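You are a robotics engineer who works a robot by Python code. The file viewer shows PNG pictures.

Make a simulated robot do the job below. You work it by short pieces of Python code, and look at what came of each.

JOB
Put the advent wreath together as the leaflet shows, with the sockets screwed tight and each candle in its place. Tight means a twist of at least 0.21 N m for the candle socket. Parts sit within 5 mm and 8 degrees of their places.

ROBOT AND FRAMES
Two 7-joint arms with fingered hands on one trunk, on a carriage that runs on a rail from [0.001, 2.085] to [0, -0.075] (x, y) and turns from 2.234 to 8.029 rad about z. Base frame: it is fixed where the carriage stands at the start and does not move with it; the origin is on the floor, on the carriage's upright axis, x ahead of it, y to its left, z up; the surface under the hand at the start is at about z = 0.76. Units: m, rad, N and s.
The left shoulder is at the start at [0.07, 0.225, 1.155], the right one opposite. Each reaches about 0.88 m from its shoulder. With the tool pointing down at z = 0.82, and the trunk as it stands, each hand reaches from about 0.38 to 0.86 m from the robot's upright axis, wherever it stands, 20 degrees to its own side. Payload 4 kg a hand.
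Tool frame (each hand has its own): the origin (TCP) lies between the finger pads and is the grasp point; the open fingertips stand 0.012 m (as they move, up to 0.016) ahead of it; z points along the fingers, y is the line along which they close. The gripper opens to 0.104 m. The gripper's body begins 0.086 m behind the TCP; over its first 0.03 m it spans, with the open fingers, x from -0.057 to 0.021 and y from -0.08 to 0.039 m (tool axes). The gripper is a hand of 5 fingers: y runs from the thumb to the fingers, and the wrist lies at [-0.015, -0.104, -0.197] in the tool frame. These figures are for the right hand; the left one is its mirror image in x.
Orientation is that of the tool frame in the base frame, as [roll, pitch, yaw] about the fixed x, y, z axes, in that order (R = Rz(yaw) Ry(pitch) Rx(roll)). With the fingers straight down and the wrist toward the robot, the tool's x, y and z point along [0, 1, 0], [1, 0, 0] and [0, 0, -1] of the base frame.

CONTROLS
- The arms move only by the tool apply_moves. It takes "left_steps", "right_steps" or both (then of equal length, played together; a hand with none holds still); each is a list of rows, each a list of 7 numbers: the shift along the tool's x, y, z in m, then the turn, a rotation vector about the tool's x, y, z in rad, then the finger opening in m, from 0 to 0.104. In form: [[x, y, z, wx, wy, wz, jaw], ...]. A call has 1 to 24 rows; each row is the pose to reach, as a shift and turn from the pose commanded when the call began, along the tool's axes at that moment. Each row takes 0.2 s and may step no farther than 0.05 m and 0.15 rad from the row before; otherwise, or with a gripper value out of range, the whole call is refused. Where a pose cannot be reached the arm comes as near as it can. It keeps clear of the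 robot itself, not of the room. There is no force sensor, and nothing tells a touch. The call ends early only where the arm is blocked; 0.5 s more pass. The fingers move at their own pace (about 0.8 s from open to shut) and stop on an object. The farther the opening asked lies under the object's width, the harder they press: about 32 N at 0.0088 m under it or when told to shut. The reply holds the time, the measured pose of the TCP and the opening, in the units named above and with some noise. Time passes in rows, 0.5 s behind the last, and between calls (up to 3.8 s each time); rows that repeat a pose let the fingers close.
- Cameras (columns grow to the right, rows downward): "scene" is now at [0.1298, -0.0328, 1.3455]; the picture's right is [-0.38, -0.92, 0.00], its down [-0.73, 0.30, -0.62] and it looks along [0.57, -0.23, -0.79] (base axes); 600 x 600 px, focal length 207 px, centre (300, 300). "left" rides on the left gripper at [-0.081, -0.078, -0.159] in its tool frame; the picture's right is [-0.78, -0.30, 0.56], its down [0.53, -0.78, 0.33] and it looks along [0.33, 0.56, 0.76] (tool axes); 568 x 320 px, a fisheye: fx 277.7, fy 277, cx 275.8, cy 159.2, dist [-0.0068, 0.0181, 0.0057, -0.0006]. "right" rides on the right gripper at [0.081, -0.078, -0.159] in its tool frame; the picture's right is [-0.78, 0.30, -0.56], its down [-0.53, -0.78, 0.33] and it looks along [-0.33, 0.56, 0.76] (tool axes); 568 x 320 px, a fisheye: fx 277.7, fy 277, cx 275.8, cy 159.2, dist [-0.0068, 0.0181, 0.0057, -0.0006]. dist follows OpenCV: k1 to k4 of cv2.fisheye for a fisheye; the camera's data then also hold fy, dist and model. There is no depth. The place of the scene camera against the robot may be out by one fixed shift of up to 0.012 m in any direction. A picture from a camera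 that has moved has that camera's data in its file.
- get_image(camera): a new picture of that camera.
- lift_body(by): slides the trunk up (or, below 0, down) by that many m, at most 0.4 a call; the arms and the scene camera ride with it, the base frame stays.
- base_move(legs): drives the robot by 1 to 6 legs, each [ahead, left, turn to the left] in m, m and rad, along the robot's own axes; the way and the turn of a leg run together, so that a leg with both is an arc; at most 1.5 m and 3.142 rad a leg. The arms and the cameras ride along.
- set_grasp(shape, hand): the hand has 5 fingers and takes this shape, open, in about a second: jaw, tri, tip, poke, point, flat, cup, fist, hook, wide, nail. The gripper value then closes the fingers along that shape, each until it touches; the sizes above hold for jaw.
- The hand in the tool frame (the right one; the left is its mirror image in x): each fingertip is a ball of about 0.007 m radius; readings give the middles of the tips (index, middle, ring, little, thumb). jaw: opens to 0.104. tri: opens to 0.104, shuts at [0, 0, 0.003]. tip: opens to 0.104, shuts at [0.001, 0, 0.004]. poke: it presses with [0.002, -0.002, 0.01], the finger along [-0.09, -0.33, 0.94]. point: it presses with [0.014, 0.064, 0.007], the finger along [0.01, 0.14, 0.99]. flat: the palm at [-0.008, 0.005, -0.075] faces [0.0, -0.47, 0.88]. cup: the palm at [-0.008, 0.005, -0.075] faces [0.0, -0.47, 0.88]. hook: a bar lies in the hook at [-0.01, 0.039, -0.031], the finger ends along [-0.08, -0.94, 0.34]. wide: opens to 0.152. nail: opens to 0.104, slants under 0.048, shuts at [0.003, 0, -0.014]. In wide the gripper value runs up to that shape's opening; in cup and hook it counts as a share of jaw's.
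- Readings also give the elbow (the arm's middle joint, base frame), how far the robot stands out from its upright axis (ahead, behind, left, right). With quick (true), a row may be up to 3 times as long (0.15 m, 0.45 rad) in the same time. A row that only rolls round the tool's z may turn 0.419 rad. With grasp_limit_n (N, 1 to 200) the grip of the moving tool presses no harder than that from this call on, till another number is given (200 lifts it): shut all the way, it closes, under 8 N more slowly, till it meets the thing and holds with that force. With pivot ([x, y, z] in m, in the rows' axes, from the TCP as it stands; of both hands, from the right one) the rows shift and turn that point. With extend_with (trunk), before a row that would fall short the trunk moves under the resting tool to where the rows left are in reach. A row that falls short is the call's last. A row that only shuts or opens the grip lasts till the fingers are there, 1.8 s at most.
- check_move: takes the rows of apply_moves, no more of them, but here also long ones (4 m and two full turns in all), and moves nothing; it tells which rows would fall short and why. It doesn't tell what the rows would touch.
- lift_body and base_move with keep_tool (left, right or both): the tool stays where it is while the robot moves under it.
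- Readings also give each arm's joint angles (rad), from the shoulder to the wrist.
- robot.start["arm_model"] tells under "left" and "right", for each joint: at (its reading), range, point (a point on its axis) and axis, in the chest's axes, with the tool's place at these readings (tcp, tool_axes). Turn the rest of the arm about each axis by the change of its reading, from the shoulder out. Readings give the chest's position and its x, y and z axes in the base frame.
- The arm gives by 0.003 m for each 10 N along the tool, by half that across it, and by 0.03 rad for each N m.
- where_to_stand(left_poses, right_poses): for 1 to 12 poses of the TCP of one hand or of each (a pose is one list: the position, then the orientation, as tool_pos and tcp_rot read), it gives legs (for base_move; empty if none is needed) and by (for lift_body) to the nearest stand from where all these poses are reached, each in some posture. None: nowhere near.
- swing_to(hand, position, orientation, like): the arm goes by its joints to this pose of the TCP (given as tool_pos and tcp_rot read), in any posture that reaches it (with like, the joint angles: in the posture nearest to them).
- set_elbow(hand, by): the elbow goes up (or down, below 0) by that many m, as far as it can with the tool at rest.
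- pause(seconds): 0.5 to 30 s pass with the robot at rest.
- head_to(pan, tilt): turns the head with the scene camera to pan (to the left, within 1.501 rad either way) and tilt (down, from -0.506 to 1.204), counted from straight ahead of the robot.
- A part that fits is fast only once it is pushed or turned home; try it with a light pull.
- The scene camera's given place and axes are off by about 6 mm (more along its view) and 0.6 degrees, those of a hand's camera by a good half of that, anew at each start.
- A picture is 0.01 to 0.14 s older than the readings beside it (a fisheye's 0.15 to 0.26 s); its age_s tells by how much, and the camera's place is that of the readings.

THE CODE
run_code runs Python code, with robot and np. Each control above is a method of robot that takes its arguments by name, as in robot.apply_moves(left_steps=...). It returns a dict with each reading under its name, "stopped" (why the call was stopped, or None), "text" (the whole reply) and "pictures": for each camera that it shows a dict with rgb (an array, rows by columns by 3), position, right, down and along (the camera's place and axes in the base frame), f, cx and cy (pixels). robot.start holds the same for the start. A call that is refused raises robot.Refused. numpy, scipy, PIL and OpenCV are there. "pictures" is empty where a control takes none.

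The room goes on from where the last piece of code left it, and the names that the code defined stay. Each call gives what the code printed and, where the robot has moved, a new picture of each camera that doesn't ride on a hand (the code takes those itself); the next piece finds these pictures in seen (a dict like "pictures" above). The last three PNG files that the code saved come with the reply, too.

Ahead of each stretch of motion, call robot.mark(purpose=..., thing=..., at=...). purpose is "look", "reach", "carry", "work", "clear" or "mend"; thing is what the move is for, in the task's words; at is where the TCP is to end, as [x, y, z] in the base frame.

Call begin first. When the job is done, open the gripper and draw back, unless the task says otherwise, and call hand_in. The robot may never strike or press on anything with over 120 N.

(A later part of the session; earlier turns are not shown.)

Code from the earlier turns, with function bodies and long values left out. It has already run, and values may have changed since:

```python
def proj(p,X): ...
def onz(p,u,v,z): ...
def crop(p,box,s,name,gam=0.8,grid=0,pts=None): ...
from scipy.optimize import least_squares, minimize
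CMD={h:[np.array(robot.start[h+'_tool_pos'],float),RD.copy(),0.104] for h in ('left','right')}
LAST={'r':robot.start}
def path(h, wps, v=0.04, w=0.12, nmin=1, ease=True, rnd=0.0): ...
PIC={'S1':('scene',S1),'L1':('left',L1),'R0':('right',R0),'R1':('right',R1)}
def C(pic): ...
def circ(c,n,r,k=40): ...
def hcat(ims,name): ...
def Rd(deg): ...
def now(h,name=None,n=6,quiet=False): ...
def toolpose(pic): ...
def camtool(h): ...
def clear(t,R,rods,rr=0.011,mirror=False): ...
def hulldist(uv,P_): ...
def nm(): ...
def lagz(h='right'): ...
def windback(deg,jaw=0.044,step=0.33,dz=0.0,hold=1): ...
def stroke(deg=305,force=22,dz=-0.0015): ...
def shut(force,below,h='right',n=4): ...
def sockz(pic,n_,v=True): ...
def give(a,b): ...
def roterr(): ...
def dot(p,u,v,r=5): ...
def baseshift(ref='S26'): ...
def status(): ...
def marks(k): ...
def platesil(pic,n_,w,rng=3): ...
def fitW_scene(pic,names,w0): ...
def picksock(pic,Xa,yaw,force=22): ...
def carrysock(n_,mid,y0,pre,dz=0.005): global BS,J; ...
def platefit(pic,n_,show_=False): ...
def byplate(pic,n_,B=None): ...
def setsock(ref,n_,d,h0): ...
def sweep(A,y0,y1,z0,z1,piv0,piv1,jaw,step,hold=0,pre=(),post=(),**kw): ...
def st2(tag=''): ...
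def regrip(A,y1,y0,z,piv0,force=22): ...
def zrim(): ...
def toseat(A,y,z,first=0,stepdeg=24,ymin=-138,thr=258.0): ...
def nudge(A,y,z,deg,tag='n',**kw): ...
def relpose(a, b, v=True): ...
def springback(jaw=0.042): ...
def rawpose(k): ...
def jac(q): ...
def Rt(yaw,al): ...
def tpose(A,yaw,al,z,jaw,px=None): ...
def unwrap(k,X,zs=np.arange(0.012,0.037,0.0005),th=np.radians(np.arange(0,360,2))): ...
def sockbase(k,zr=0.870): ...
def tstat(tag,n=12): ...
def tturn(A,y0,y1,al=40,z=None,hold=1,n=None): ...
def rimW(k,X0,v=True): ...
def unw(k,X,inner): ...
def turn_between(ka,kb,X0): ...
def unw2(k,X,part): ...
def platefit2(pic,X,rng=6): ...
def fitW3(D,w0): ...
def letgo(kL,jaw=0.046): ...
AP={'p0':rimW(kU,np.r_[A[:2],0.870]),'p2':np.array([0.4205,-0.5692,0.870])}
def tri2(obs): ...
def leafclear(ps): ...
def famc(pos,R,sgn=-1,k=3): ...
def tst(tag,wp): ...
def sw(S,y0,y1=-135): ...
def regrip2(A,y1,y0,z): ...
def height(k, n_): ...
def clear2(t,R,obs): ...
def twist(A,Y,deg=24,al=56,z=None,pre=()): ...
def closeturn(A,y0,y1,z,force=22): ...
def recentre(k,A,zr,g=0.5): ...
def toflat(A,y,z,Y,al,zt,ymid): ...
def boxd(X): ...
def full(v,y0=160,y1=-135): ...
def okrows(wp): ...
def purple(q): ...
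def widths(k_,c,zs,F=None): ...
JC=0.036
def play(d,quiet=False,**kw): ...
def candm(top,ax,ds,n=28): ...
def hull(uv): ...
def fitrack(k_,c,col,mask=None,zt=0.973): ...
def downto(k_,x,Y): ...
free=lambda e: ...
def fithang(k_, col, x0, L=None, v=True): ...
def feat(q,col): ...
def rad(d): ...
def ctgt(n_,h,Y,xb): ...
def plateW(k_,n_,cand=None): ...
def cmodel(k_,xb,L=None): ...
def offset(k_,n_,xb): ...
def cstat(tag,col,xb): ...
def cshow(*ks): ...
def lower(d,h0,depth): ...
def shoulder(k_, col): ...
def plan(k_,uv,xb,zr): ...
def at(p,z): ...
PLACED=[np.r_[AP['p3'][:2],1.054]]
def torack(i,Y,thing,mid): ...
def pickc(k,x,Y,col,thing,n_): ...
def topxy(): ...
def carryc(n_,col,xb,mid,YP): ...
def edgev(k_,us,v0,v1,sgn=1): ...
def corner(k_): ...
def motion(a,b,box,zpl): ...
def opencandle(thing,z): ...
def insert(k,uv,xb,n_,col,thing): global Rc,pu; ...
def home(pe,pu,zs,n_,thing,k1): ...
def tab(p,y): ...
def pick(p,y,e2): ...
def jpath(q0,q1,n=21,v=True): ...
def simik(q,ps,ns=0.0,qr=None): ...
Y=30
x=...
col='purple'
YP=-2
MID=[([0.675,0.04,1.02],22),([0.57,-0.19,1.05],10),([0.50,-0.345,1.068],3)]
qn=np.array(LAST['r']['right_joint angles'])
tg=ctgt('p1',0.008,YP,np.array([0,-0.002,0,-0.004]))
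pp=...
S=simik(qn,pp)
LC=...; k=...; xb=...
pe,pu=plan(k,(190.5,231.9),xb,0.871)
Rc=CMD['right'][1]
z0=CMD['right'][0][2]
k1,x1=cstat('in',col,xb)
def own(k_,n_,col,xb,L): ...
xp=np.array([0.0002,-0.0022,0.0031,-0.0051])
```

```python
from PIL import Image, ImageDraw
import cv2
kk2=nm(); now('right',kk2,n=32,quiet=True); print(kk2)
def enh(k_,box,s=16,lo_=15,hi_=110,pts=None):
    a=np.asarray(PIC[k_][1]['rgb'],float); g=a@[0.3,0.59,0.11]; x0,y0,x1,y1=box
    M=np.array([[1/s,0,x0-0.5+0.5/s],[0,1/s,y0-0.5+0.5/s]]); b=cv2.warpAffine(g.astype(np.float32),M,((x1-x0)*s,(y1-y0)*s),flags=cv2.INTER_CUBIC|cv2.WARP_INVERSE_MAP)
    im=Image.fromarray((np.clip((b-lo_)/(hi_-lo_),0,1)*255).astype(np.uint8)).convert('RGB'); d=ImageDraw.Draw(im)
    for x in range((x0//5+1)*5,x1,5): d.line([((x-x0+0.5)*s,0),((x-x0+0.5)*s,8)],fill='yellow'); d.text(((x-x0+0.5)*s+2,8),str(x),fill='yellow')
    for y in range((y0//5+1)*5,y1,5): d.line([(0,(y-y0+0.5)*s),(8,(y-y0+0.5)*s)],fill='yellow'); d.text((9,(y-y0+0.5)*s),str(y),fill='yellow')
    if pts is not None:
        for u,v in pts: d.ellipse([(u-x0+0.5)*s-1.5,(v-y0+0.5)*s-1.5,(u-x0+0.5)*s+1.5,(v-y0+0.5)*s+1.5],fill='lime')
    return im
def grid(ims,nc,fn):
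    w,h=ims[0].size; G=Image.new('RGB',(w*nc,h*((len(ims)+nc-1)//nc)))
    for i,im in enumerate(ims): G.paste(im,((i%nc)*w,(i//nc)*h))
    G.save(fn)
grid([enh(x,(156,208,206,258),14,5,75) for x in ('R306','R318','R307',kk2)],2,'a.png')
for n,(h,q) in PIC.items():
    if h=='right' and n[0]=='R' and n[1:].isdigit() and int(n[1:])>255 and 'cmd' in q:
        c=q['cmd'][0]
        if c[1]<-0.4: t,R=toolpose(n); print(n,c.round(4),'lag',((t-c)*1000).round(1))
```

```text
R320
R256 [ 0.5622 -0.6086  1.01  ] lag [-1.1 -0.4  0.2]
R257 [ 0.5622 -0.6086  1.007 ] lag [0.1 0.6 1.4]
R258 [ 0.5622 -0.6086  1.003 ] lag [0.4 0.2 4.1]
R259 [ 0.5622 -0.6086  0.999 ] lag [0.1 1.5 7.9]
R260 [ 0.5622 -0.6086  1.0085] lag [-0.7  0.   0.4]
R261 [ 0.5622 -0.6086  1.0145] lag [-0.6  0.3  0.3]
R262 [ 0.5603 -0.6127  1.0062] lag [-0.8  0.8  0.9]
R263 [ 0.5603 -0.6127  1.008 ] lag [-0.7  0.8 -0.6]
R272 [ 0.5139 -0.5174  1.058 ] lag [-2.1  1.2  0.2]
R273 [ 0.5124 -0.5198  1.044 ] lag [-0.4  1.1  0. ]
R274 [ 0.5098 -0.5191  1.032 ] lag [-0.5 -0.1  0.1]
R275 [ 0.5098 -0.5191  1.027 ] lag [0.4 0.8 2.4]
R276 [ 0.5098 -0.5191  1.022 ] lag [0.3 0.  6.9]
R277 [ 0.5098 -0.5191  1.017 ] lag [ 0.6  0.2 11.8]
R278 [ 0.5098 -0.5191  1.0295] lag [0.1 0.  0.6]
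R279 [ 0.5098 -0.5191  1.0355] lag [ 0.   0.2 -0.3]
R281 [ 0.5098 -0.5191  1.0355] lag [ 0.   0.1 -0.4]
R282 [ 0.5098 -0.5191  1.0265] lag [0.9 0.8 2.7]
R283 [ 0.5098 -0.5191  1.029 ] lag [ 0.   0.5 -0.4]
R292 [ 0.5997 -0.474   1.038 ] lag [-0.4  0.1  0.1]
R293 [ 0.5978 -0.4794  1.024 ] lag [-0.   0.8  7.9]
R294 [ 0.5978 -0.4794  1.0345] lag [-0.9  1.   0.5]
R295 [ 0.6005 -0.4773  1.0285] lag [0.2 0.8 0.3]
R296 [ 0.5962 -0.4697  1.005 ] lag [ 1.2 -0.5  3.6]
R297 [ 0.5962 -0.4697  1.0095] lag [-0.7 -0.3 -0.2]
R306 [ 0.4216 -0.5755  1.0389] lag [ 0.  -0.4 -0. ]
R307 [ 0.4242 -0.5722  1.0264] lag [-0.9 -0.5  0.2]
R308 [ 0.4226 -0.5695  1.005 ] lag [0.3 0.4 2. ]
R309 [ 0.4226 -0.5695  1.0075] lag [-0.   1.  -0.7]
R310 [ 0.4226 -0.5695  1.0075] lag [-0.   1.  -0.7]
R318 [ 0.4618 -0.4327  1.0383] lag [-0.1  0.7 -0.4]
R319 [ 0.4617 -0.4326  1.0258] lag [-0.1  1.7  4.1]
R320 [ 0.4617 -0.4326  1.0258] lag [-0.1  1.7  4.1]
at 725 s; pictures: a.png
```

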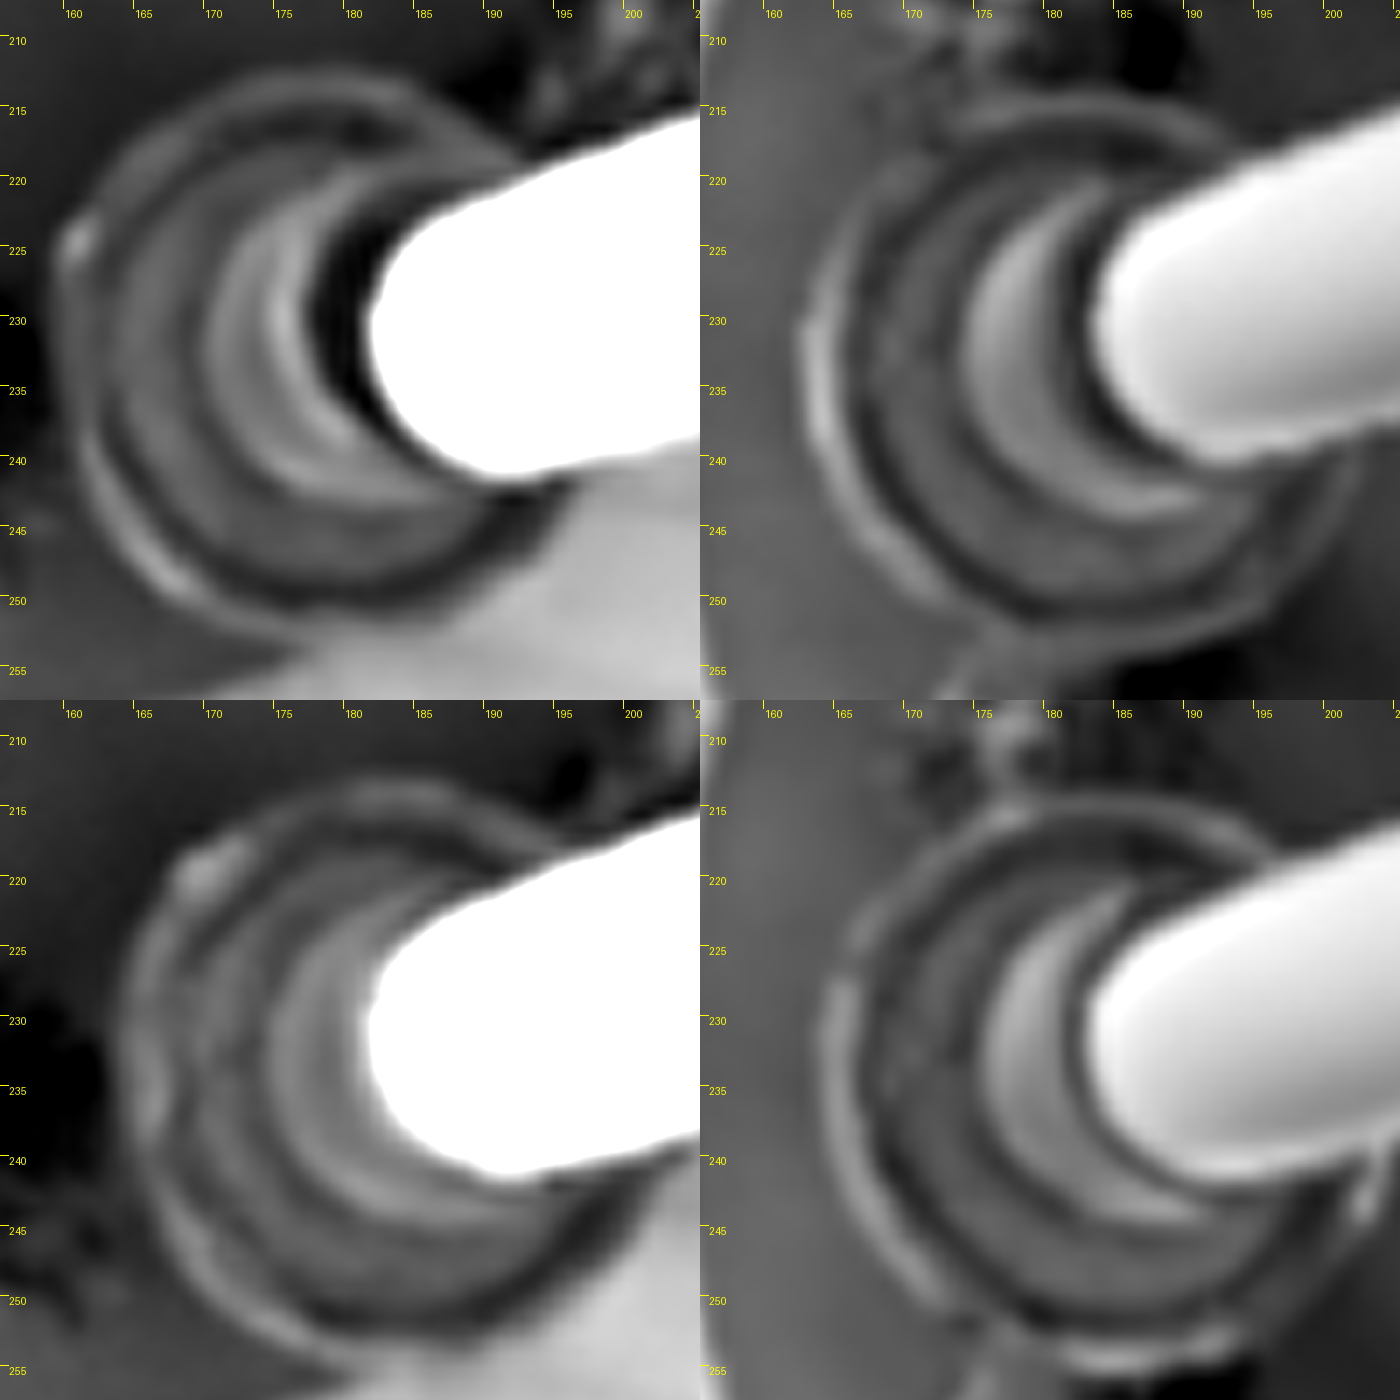

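```python
def foot(k_,col,xb,L):
    x,e=fithang(k_,col,xb,L=L,v=False); q=camtool('right'); u=proj(q,np.r_[x[2:4],L]); print(k_,'hang',(x*1000).round(1),'foot px',np.round(u,2)); return x,np.ravel(u)
ims=[]
for kk in ('R293','R295','R297','R320'):
    x,u=foot(kk,'purple',xb if kk=='R320' else np.array([0,-0.002,0,-0.004]),LC)
for kk,b in (('R293',(158,208,208,258)),('R295',(158,208,208,258)),('R297',(166,206,216,256)),('R320',(158,208,208,258))): ims.append(enh(kk,b,14,10,110))
grid(ims,2,'a.png')
```

```text
R293 hang [ 3.9 -1.9  5.7 -6.7] foot px [188.49 232.12]
R295 hang [ 4.1 -1.8  6.1 -5.7] foot px [188.55 231.26]
R297 hang [ 4.6 -2.  -2.5  5.3] foot px [198.4  226.67]
R320 hang [ 0.3 -0.8  1.9 -5.5] foot px [191.67 232.73]
at 725 s; pictures: a.png
```

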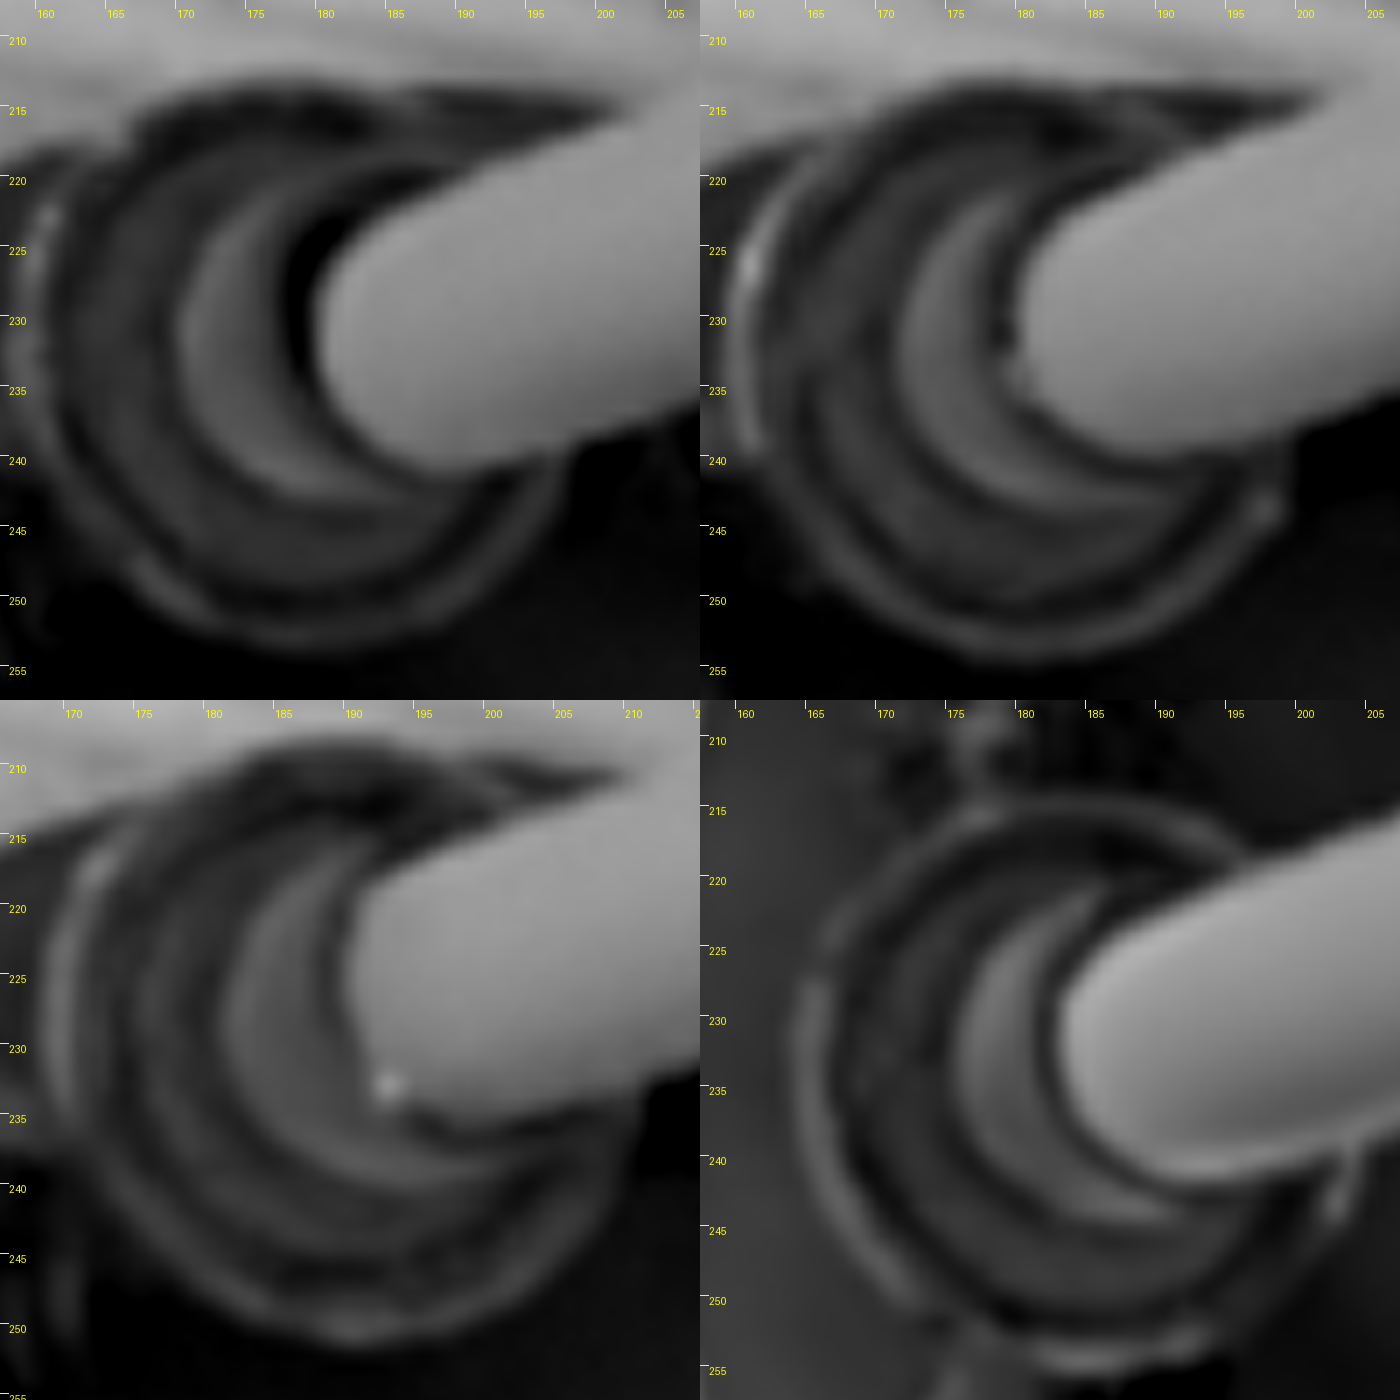

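```python
from scipy.ndimage import map_coordinates, gaussian_filter
def sockfit(k_,uv0,zb=0.838,r=0.0144,zr=0.871):
    q=C(k_); g=gaussian_filter(np.asarray(PIC[k_][1]['rgb'],float)@[0.45,0.55,0.0],0.4); X=onz(q,uv0[0],uv0[1],zb)
    for it in range(4):
        c=np.ravel(proj(q,X)); P=proj(q,circ(X,[0,0,1],r,120)); a=np.degrees(np.arctan2(P[:,1]-c[1],P[:,0]-c[0]))%360; P=P[(a>85)&(a<240)]
        E=[]
        for u in P:
            n=(u-c)/np.linalg.norm(u-c); s=np.linspace(-2,2,41); v=map_coordinates(g,[(u[1]+s*n[1]),(u[0]+s*n[0])],order=3); dv=-np.gradient(v); i=dv.argmax()
            if 0<i<40: E.append(u+s[i]*n)
        E=np.array(E); f=least_squares(lambda x:hulldist(hull(proj(q,circ(np.r_[x,zb],[0,0,1],r,72))),E),X[:2],x_scale=0.001,loss='cauchy',f_scale=0.3); X=np.r_[f.x,zb]
    return X,E,np.median(np.abs(f.fun))
ims=[]
for kk,uv,c_,x0,L in (('R293',(181.5,231.5),'purple',np.array([0.004,-0.002,0.005,-0.006]),0.1605),('R295',(183,232),'purple',np.array([0.004,-0.002,0.005,-0.006]),0.1605),('R306',(181.3,231.7),'pink',xp,0.1609),('R307',(186,232.8),'pink',xp,0.1609),('R318',(185.6,232.6),'purple',xb,LC),('R320',(187,233),'purple',xb,LC)):
    X,E,m=sockfit(kk,uv); x,e=fithang(kk,c_,x0,L=L,v=False); t,R=toolpose(kk); B=t+R@np.r_[x[2:4],L]; d=(B-X)*[1000,1000,0]
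    print(kk,'socket',X.round(4),'n',len(E),'med',round(m,2),'foot-socket tool',(R.T@d)[:2].round(2),'base',d[:2].round(2),'rim px',np.ravel(proj(C(kk),np.r_[X[:2],0.871])).round(1))
    ims.append(enh(kk,(165,214,205,250),13,10,100,pts=np.r_[E,proj(C(kk),circ(np.r_[X[:2],0.871],[0,0,1],0.0115,30))]))
grid(ims,3,'a.png')
```

```text
R293 socket [ 0.5984 -0.4705  0.838 ] n 51 med 0.1 foot-socket tool [-1.8  -2.97] base [-3.4  -0.68] rim px [188.1 229.3]
R295 socket [ 0.5991 -0.4694  0.838 ] n 51 med 0.11 foot-socket tool [ 0.08 -1.56] base [-1.44  0.61] rim px [189.8 229.9]
R306 socket [ 0.4209 -0.5703  0.838 ] n 51 med 0.1 foot-socket tool [-2.77 -2.08] base [-2.83 -2.  ] rim px [187.8 229.9]
R307 socket [ 0.4205 -0.5702  0.838 ] n 51 med 0.09 foot-socket tool [ 0.81 -1.05] base [-0.75  1.1 ] rim px [193.2 231.1]
R318 socket [ 0.4601 -0.4303  0.838 ] n 51 med 0.1 foot-socket tool [ 1.06 -2.44] base [-2.4   1.15] rim px [192.1 230.6]
R320 socket [ 0.4601 -0.4302  0.838 ] n 51 med 0.11 foot-socket tool [ 1.41 -3.15] base [-3.1   1.52] rim px [194.1 230.9]
at 725 s; pictures: a.png
```

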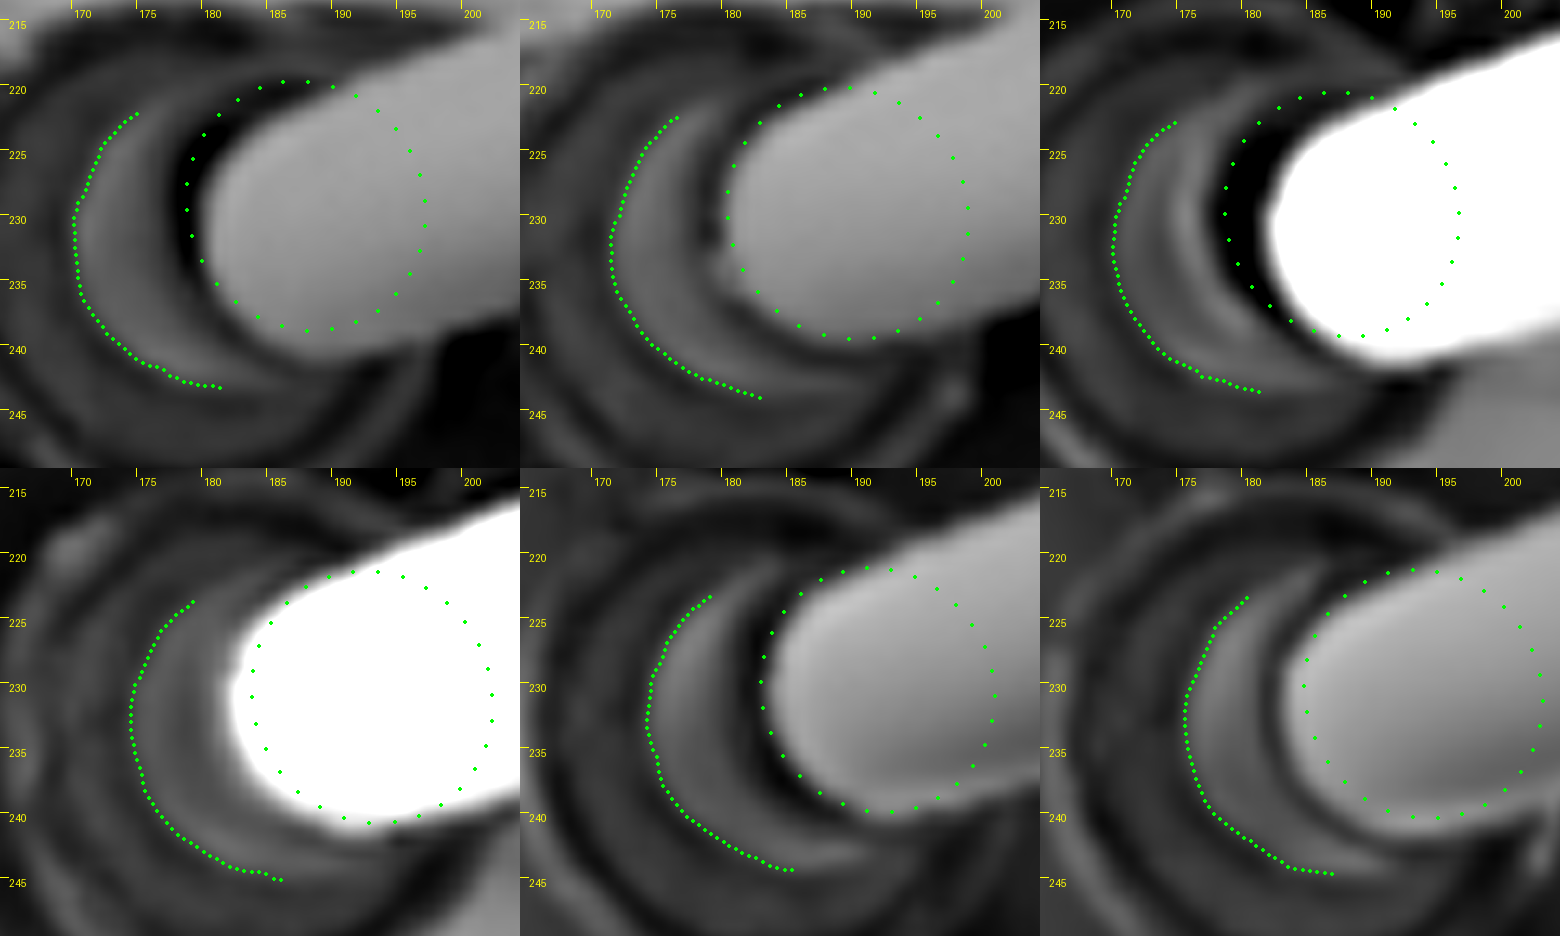

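```python
robot.mark(purpose='mend',thing='purple candle',at=[0.4632,-0.433,1.0095])
p=CMD['right'][0].copy(); pe=p+np.array([0.0016,-0.0005,0])
play({'right':[at(p,1.031),at(p*0.5+pe*0.5,1.0335),at(pe,1.0338),at(pe,1.0338)]},quiet=True); k=nm(); now('right',k,n=12,quiet=True)
def fs(k_,v=True):
    X,E,m=sockfit(k_,np.ravel(proj(C(k_),np.array([0.4601,-0.4303,0.838])))); x,e=fithang(k_,col,xb,L=LC,v=False); t,R=toolpose(k_); B=t+R@np.r_[x[2:4],LC]; d=R.T@((B-X)*[1,1,0])
    print(k_,'socket',X.round(4),'foot z',B[2].round(4),'hang',(x*1000).round(1),'foot-socket tool',(d[:2]*1000).round(2),'lag',((t-CMD['right'][0])*1000).round(1)); return d,x,X
d,x1,X=fs(k); c=Rc@(np.array([0.0006,-0.0010,0])-d*[1,1,0]); print('corr',(c*1000).round(2))
if np.linalg.norm(c)<0.0025:
    pe=pe+c*[1,1,0]*0.9
    play({'right':[at(pe,1.033),at(pe,1.031),at(pe,1.0285),at(pe,1.027),at(pe,1.027)]},quiet=True); k1=nm(); now('right',k1,n=12,quiet=True); d,x2,X=fs(k1)
    grid([enh(kk,(165,214,205,250),16,10,100) for kk in (k,k1)],2,'a.png')
```

```text
R321 socket [ 0.4597 -0.4309  0.838 ] foot z 0.8732 hang [ 0.3 -0.8  2.4 -5.6] foot-socket tool [ 1.09 -3.06] lag [-0.6  0.5 -0.3]
corr [ 2.04 -0.56  0.  ]
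R322 socket [ 0.4602 -0.4306  0.838 ] foot z 0.8671 hang [ 0.4 -1.8  2.8 -4.8] foot-socket tool [ 0.96 -0.05] lag [0.1 0.7 0.4]
at 727 s; pictures: scene, a.png
```

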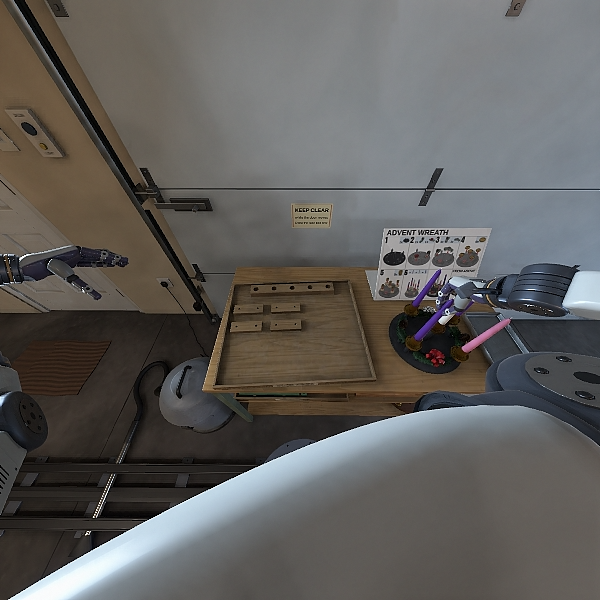

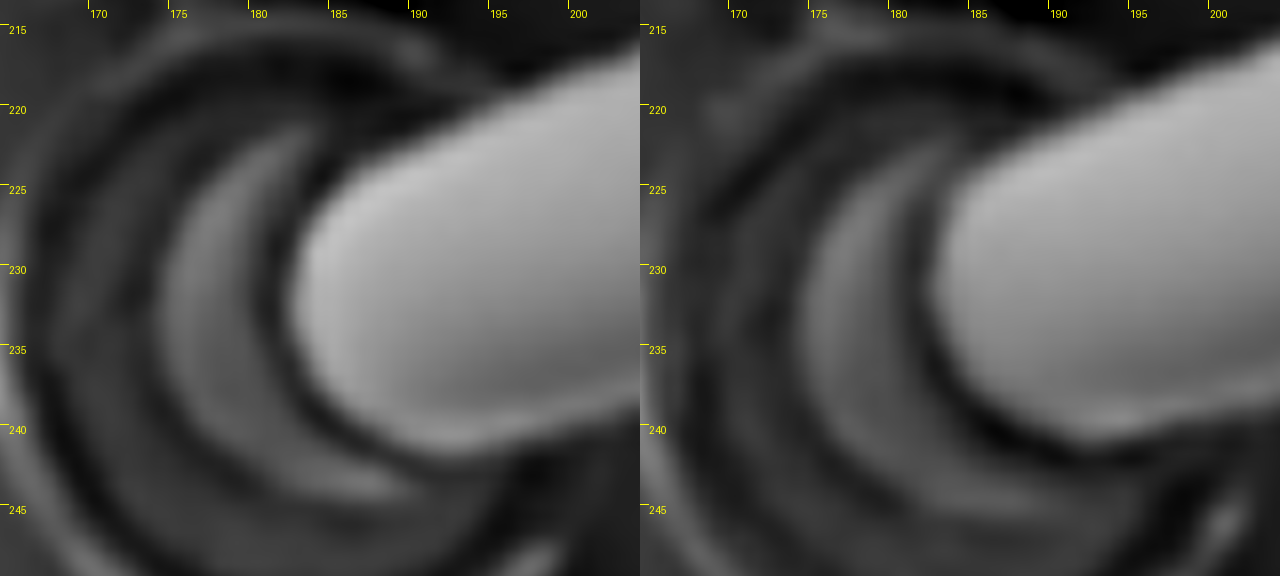

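```python
t,R=toolpose(k1); Xs=X+R@np.array([0.0006,-0.0010,0]); pu=CMD['right'][0]+(Xs-(t+R@np.array([0.0003,-0.001,0])))*[1,1,0]; print((pu-pe)[:2]*1000)
xb=x2; k2=home(pe,pu,1.0090,'p1','purple candle',k1); print(lagz(),LAST['r']['right_joint angles'])
```

```text
[-4.9591  2.6526]
home R323 t 728.4 z 1.007 lag [-0.2  0.5  3.5] foot z 0.8467 hang [  0.2  -2.1   6.9 -10.7] gap 0.0068 tips [[8.0, 7.0, 4.0], [-10.0, 10.0, 3.0], [-1.0, -12.0, 3.0]] None
0.0031000000000001027 [0.979, 2.126, -1.639, 2.307, 0.609, -0.531, 1.251]
at 728 s; pictures: scene, a.png
```

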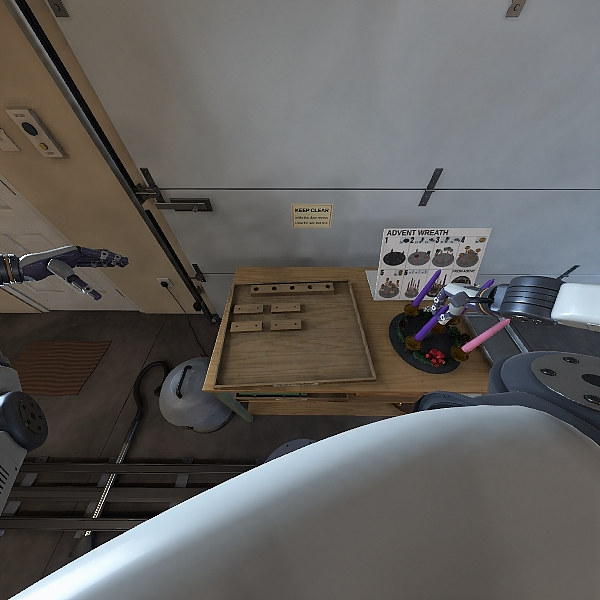

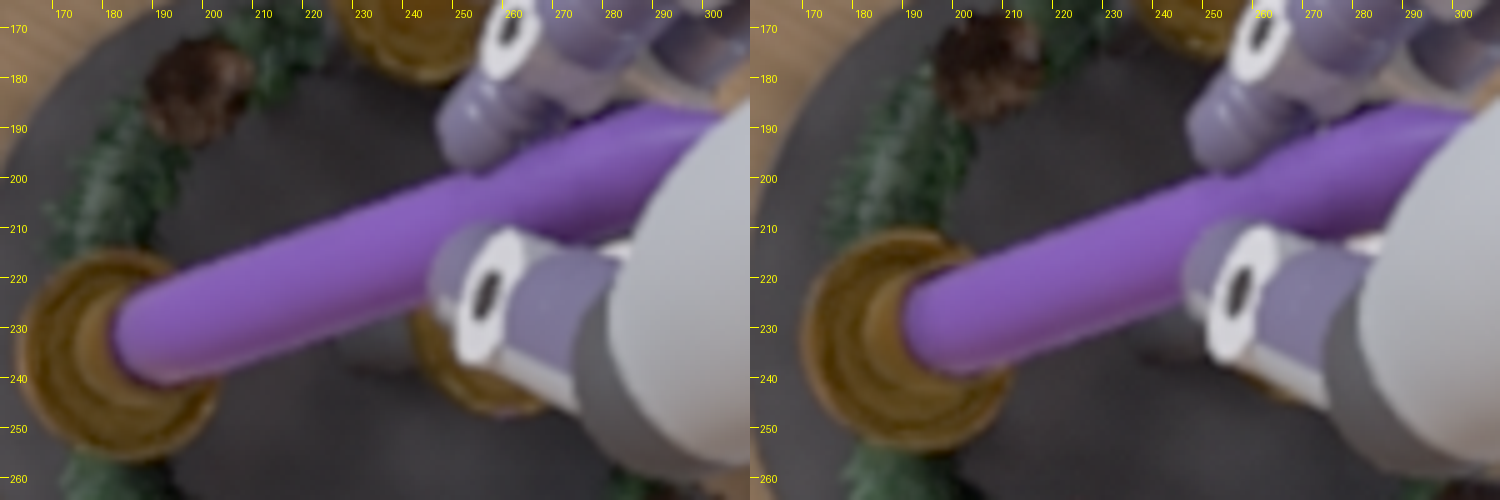

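```python
p,Rc,_=CMD['right']; p=np.r_[p[:2],1.007]; sv=CMD['right'][0].copy()
CMD['right'][0]=p+[0,0,0.004]
ps=path('right',[(np.r_[p[:2],1.08],Rd(-3),JC),(np.array([0.47,-0.405,1.098]),Rd(0),JC),(np.array([0.515,-0.31,1.11]),Rd(5),0.06),(np.array([0.575,-0.18,1.11]),Rd(10),0.07)],v=0.034,w=0.14,rnd=0.5)
CMD['right'][0]=sv; ps=[(a,b,max(c,JC)) for a,b,c in ps]
P1=np.r_[0.4592,-0.43,1.054]; print(np.min([[c[0] for c in clear(t,R,PLACED+[P1],0.008)] for t,R,_ in ps],0),[t.round(3).tolist() for t,R,_ in ps[:5]])
S=simik(np.array(LAST['r']['right_joint angles']),ps); o=okrows([x[:2] for x in ps]); print(S.max(0).round(2),S.min(0).round(2),o)
if not o and S[:,7].max()<1:
    robot.mark(purpose='clear',thing='purple candle',at=[0.575,-0.18,1.11])
    r=play({'right':[(p,Rc,JC)]*3},grasp_limit_n=10,quiet=True); print(r['right_finger_gap']); kh=nm(); now('right',kh,n=6,quiet=True)
    if r['right_finger_gap']>0.028:
        r=play({'right':ps}); PLACED.append(P1)
    kl=nm(); now('left',kl,n=24,quiet=True); crop(PIC[kl][1],(448,70,568,230),7,'c.png',gam=0.7,grid=20); crop(PIC[kh][1],(140,150,330,280),5,'a.png',gam=0.6,grid=10)
```

```text
[140  39  78  97  15] [[0.46, -0.431, 1.022], [0.46, -0.431, 1.045], [0.461, -0.428, 1.075], [0.469, -0.409, 1.094], [0.481, -0.381, 1.101]]
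[ 0.94  2.27 -0.62  2.41  1.07 -0.52  1.21  0.  ] [ 0.66  1.22 -1.56  2.23  0.69 -1.51  1.01  0.  ] []
0.0362
right t 732.8 pos [ 0.575  -0.1799  1.1087] err mm [ 0.   0.1 -1.3] rot err [-0.001  0.005 -0.004] gap 0.069 q [0.801, 1.227, -0.682, 2.225, 0.909, -1.504, 1.025] stopped None
at 733 s; pictures: scene, c.png, a.png
```

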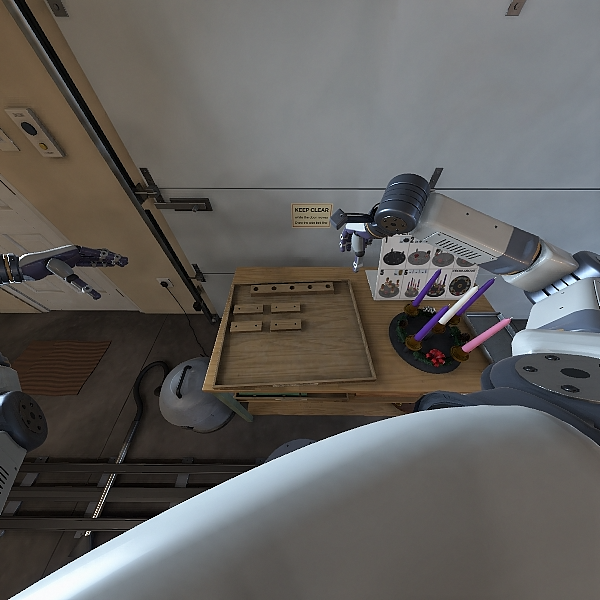

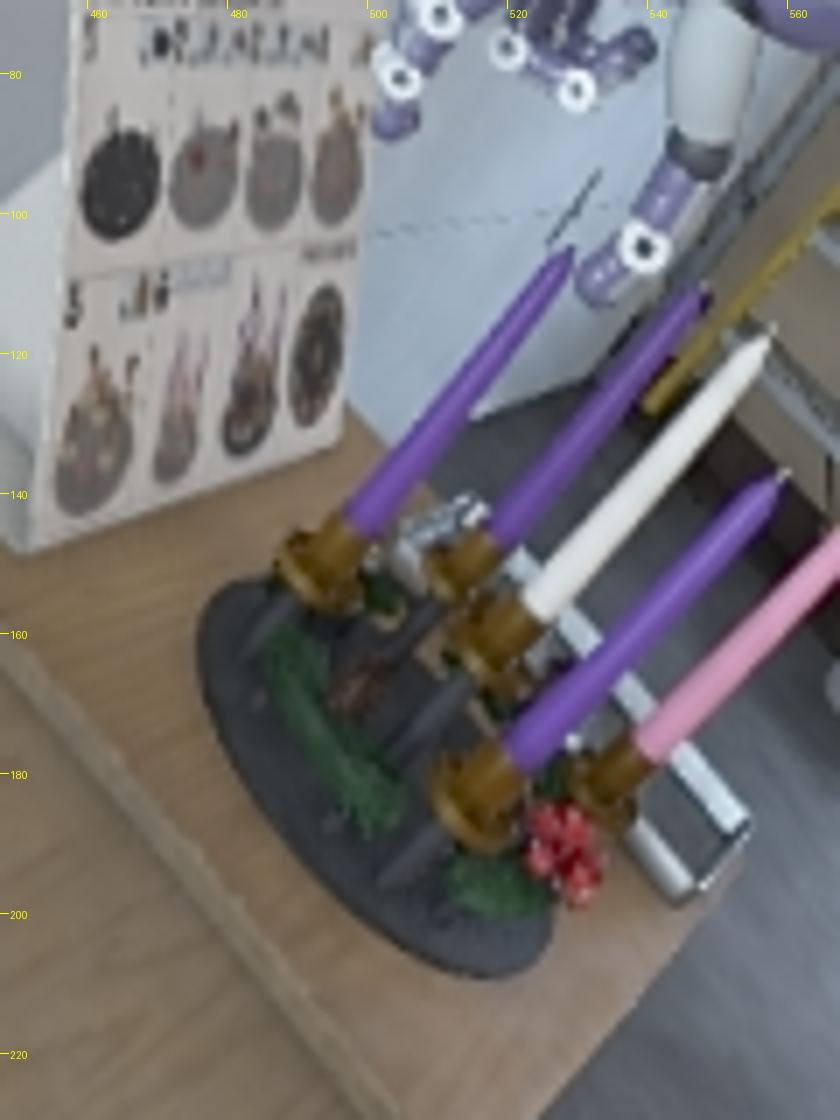

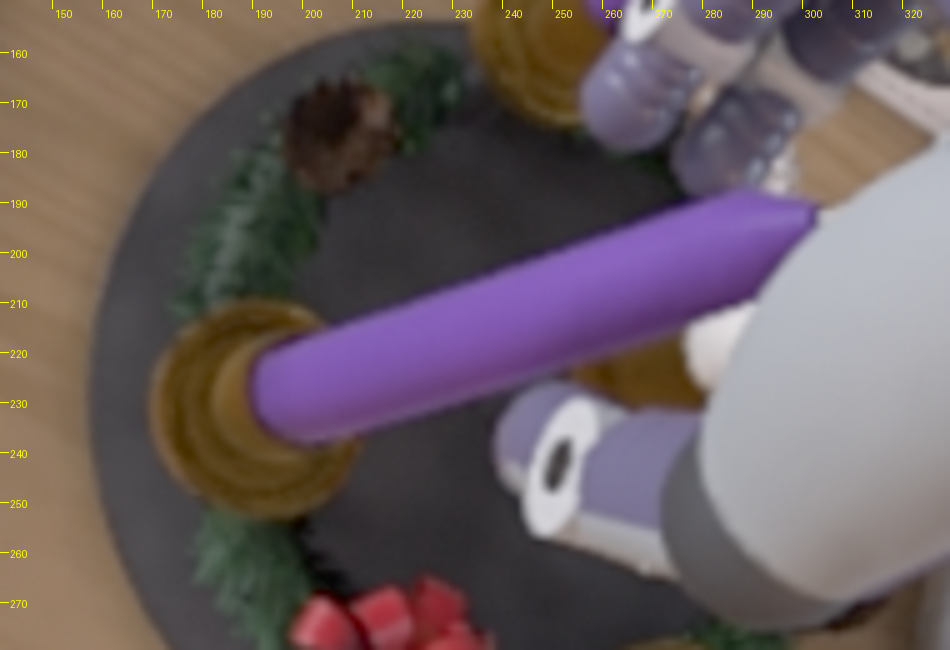

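```python
ims=[robot.get_image(camera='scene')['pictures']['scene'] for _ in range(12)]
sc=dict(ims[0]); sc['rgb']=np.mean([np.asarray(i['rgb'],float) for i in ims],0).astype(np.uint8)
tops={n:np.r_[AP[n][:2],AP[n][2]+0.184] for n in AP}
pts=np.array([np.ravel(proj(sc,x)) for n in AP for x in (AP[n],tops[n])]); crop(sc,(375,255,525,385),9,'a.png',gam=0.6,grid=10,pts=pts)
q=C(kl); pts=np.array([np.ravel(proj(q,x)) for n in AP for x in (AP[n],tops[n])]); crop(PIC[kl][1],(468,95,568,220),9,'b.png',gam=0.7,grid=10,pts=pts)
kr=nm(); now('right',kr,n=12,quiet=True); crop(PIC[kr][1],(0,0,568,320),3,'c.png',gam=0.7)
```

```text
at 733 s; pictures: a.png, b.png, c.png
```

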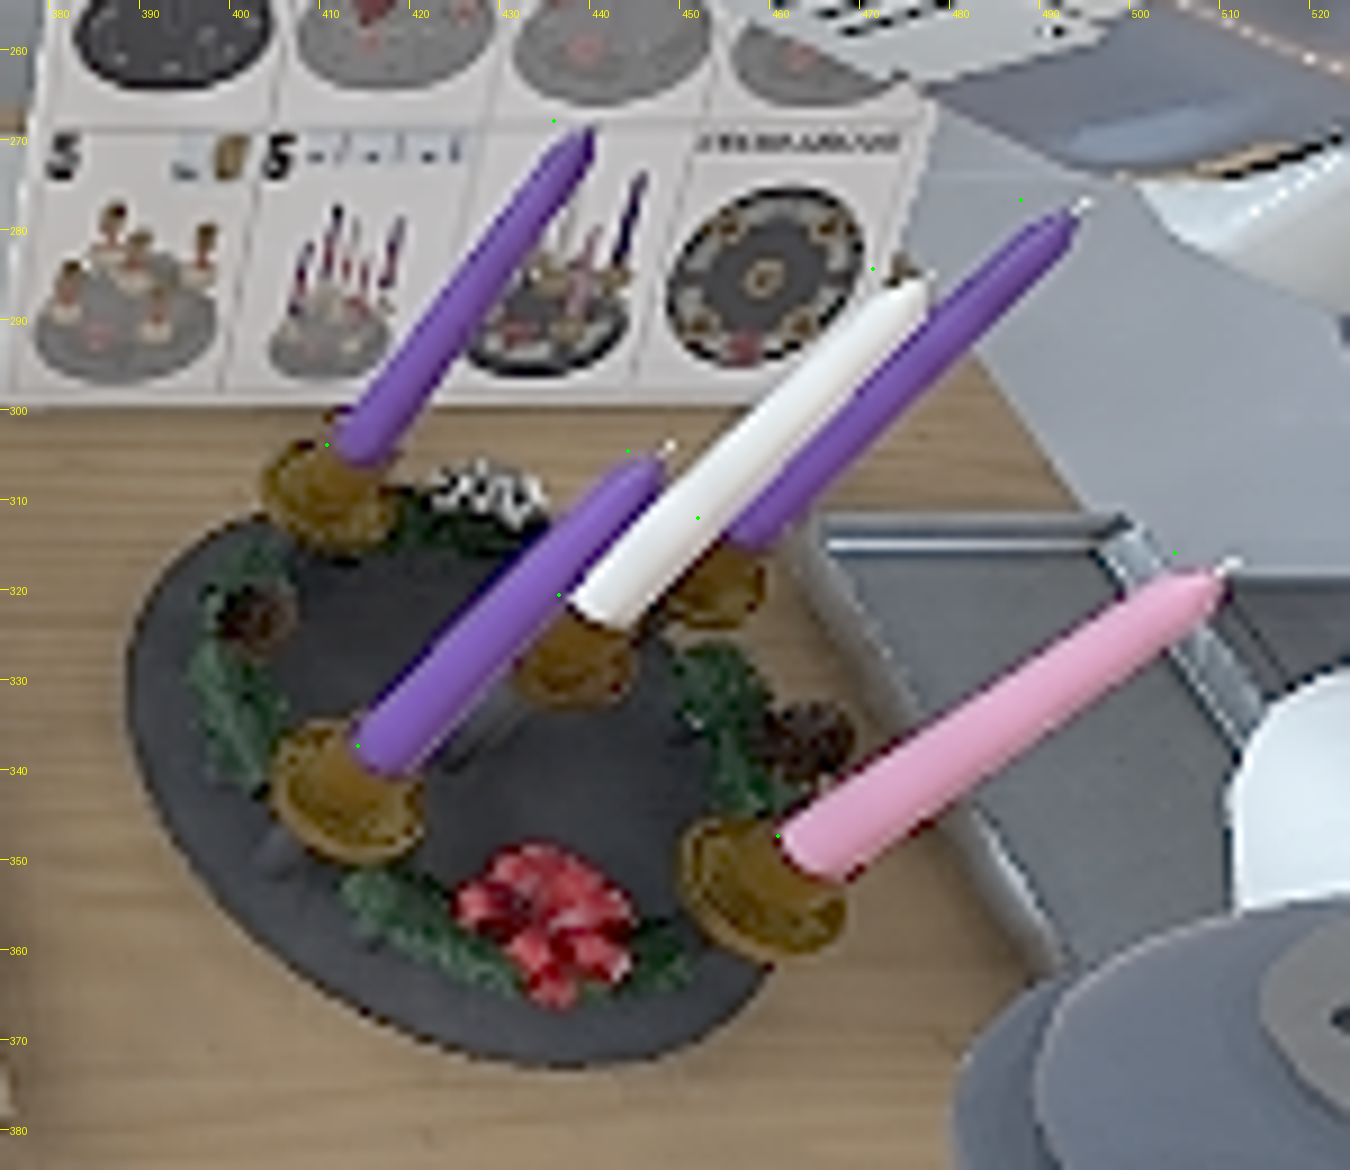

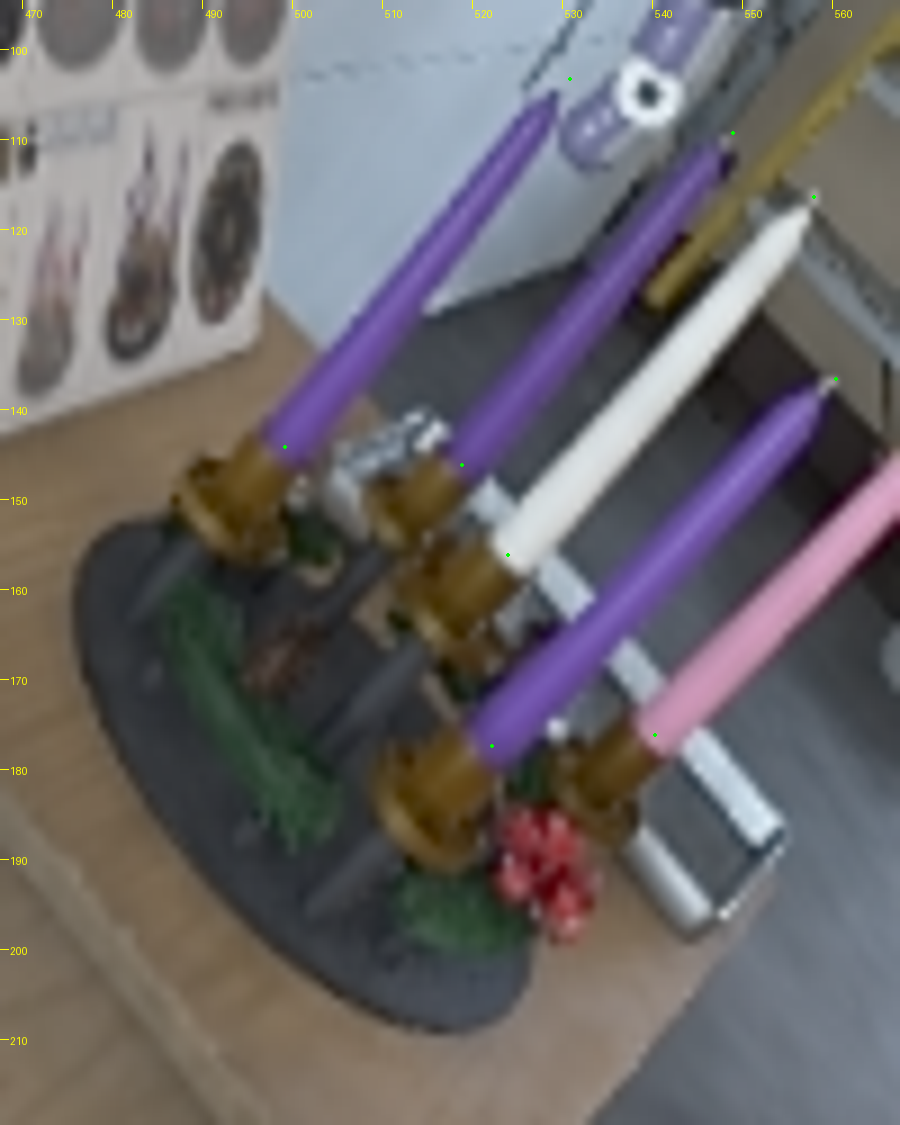

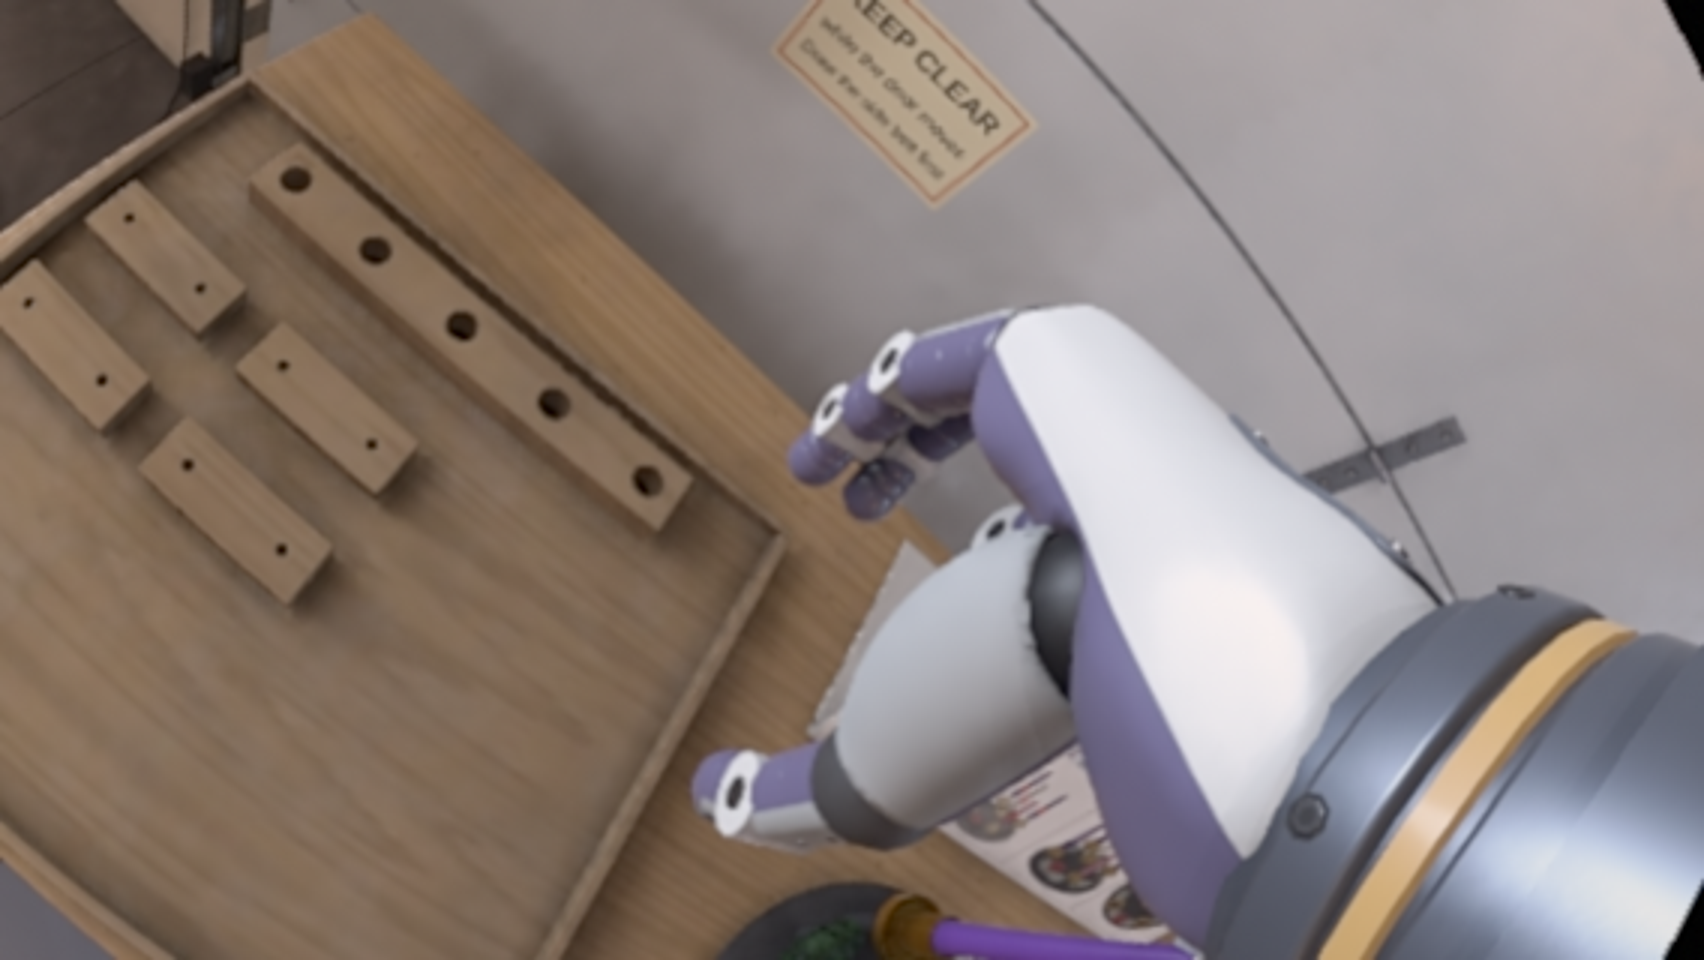

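Request:
hand_in()

```text
Handed in.
```

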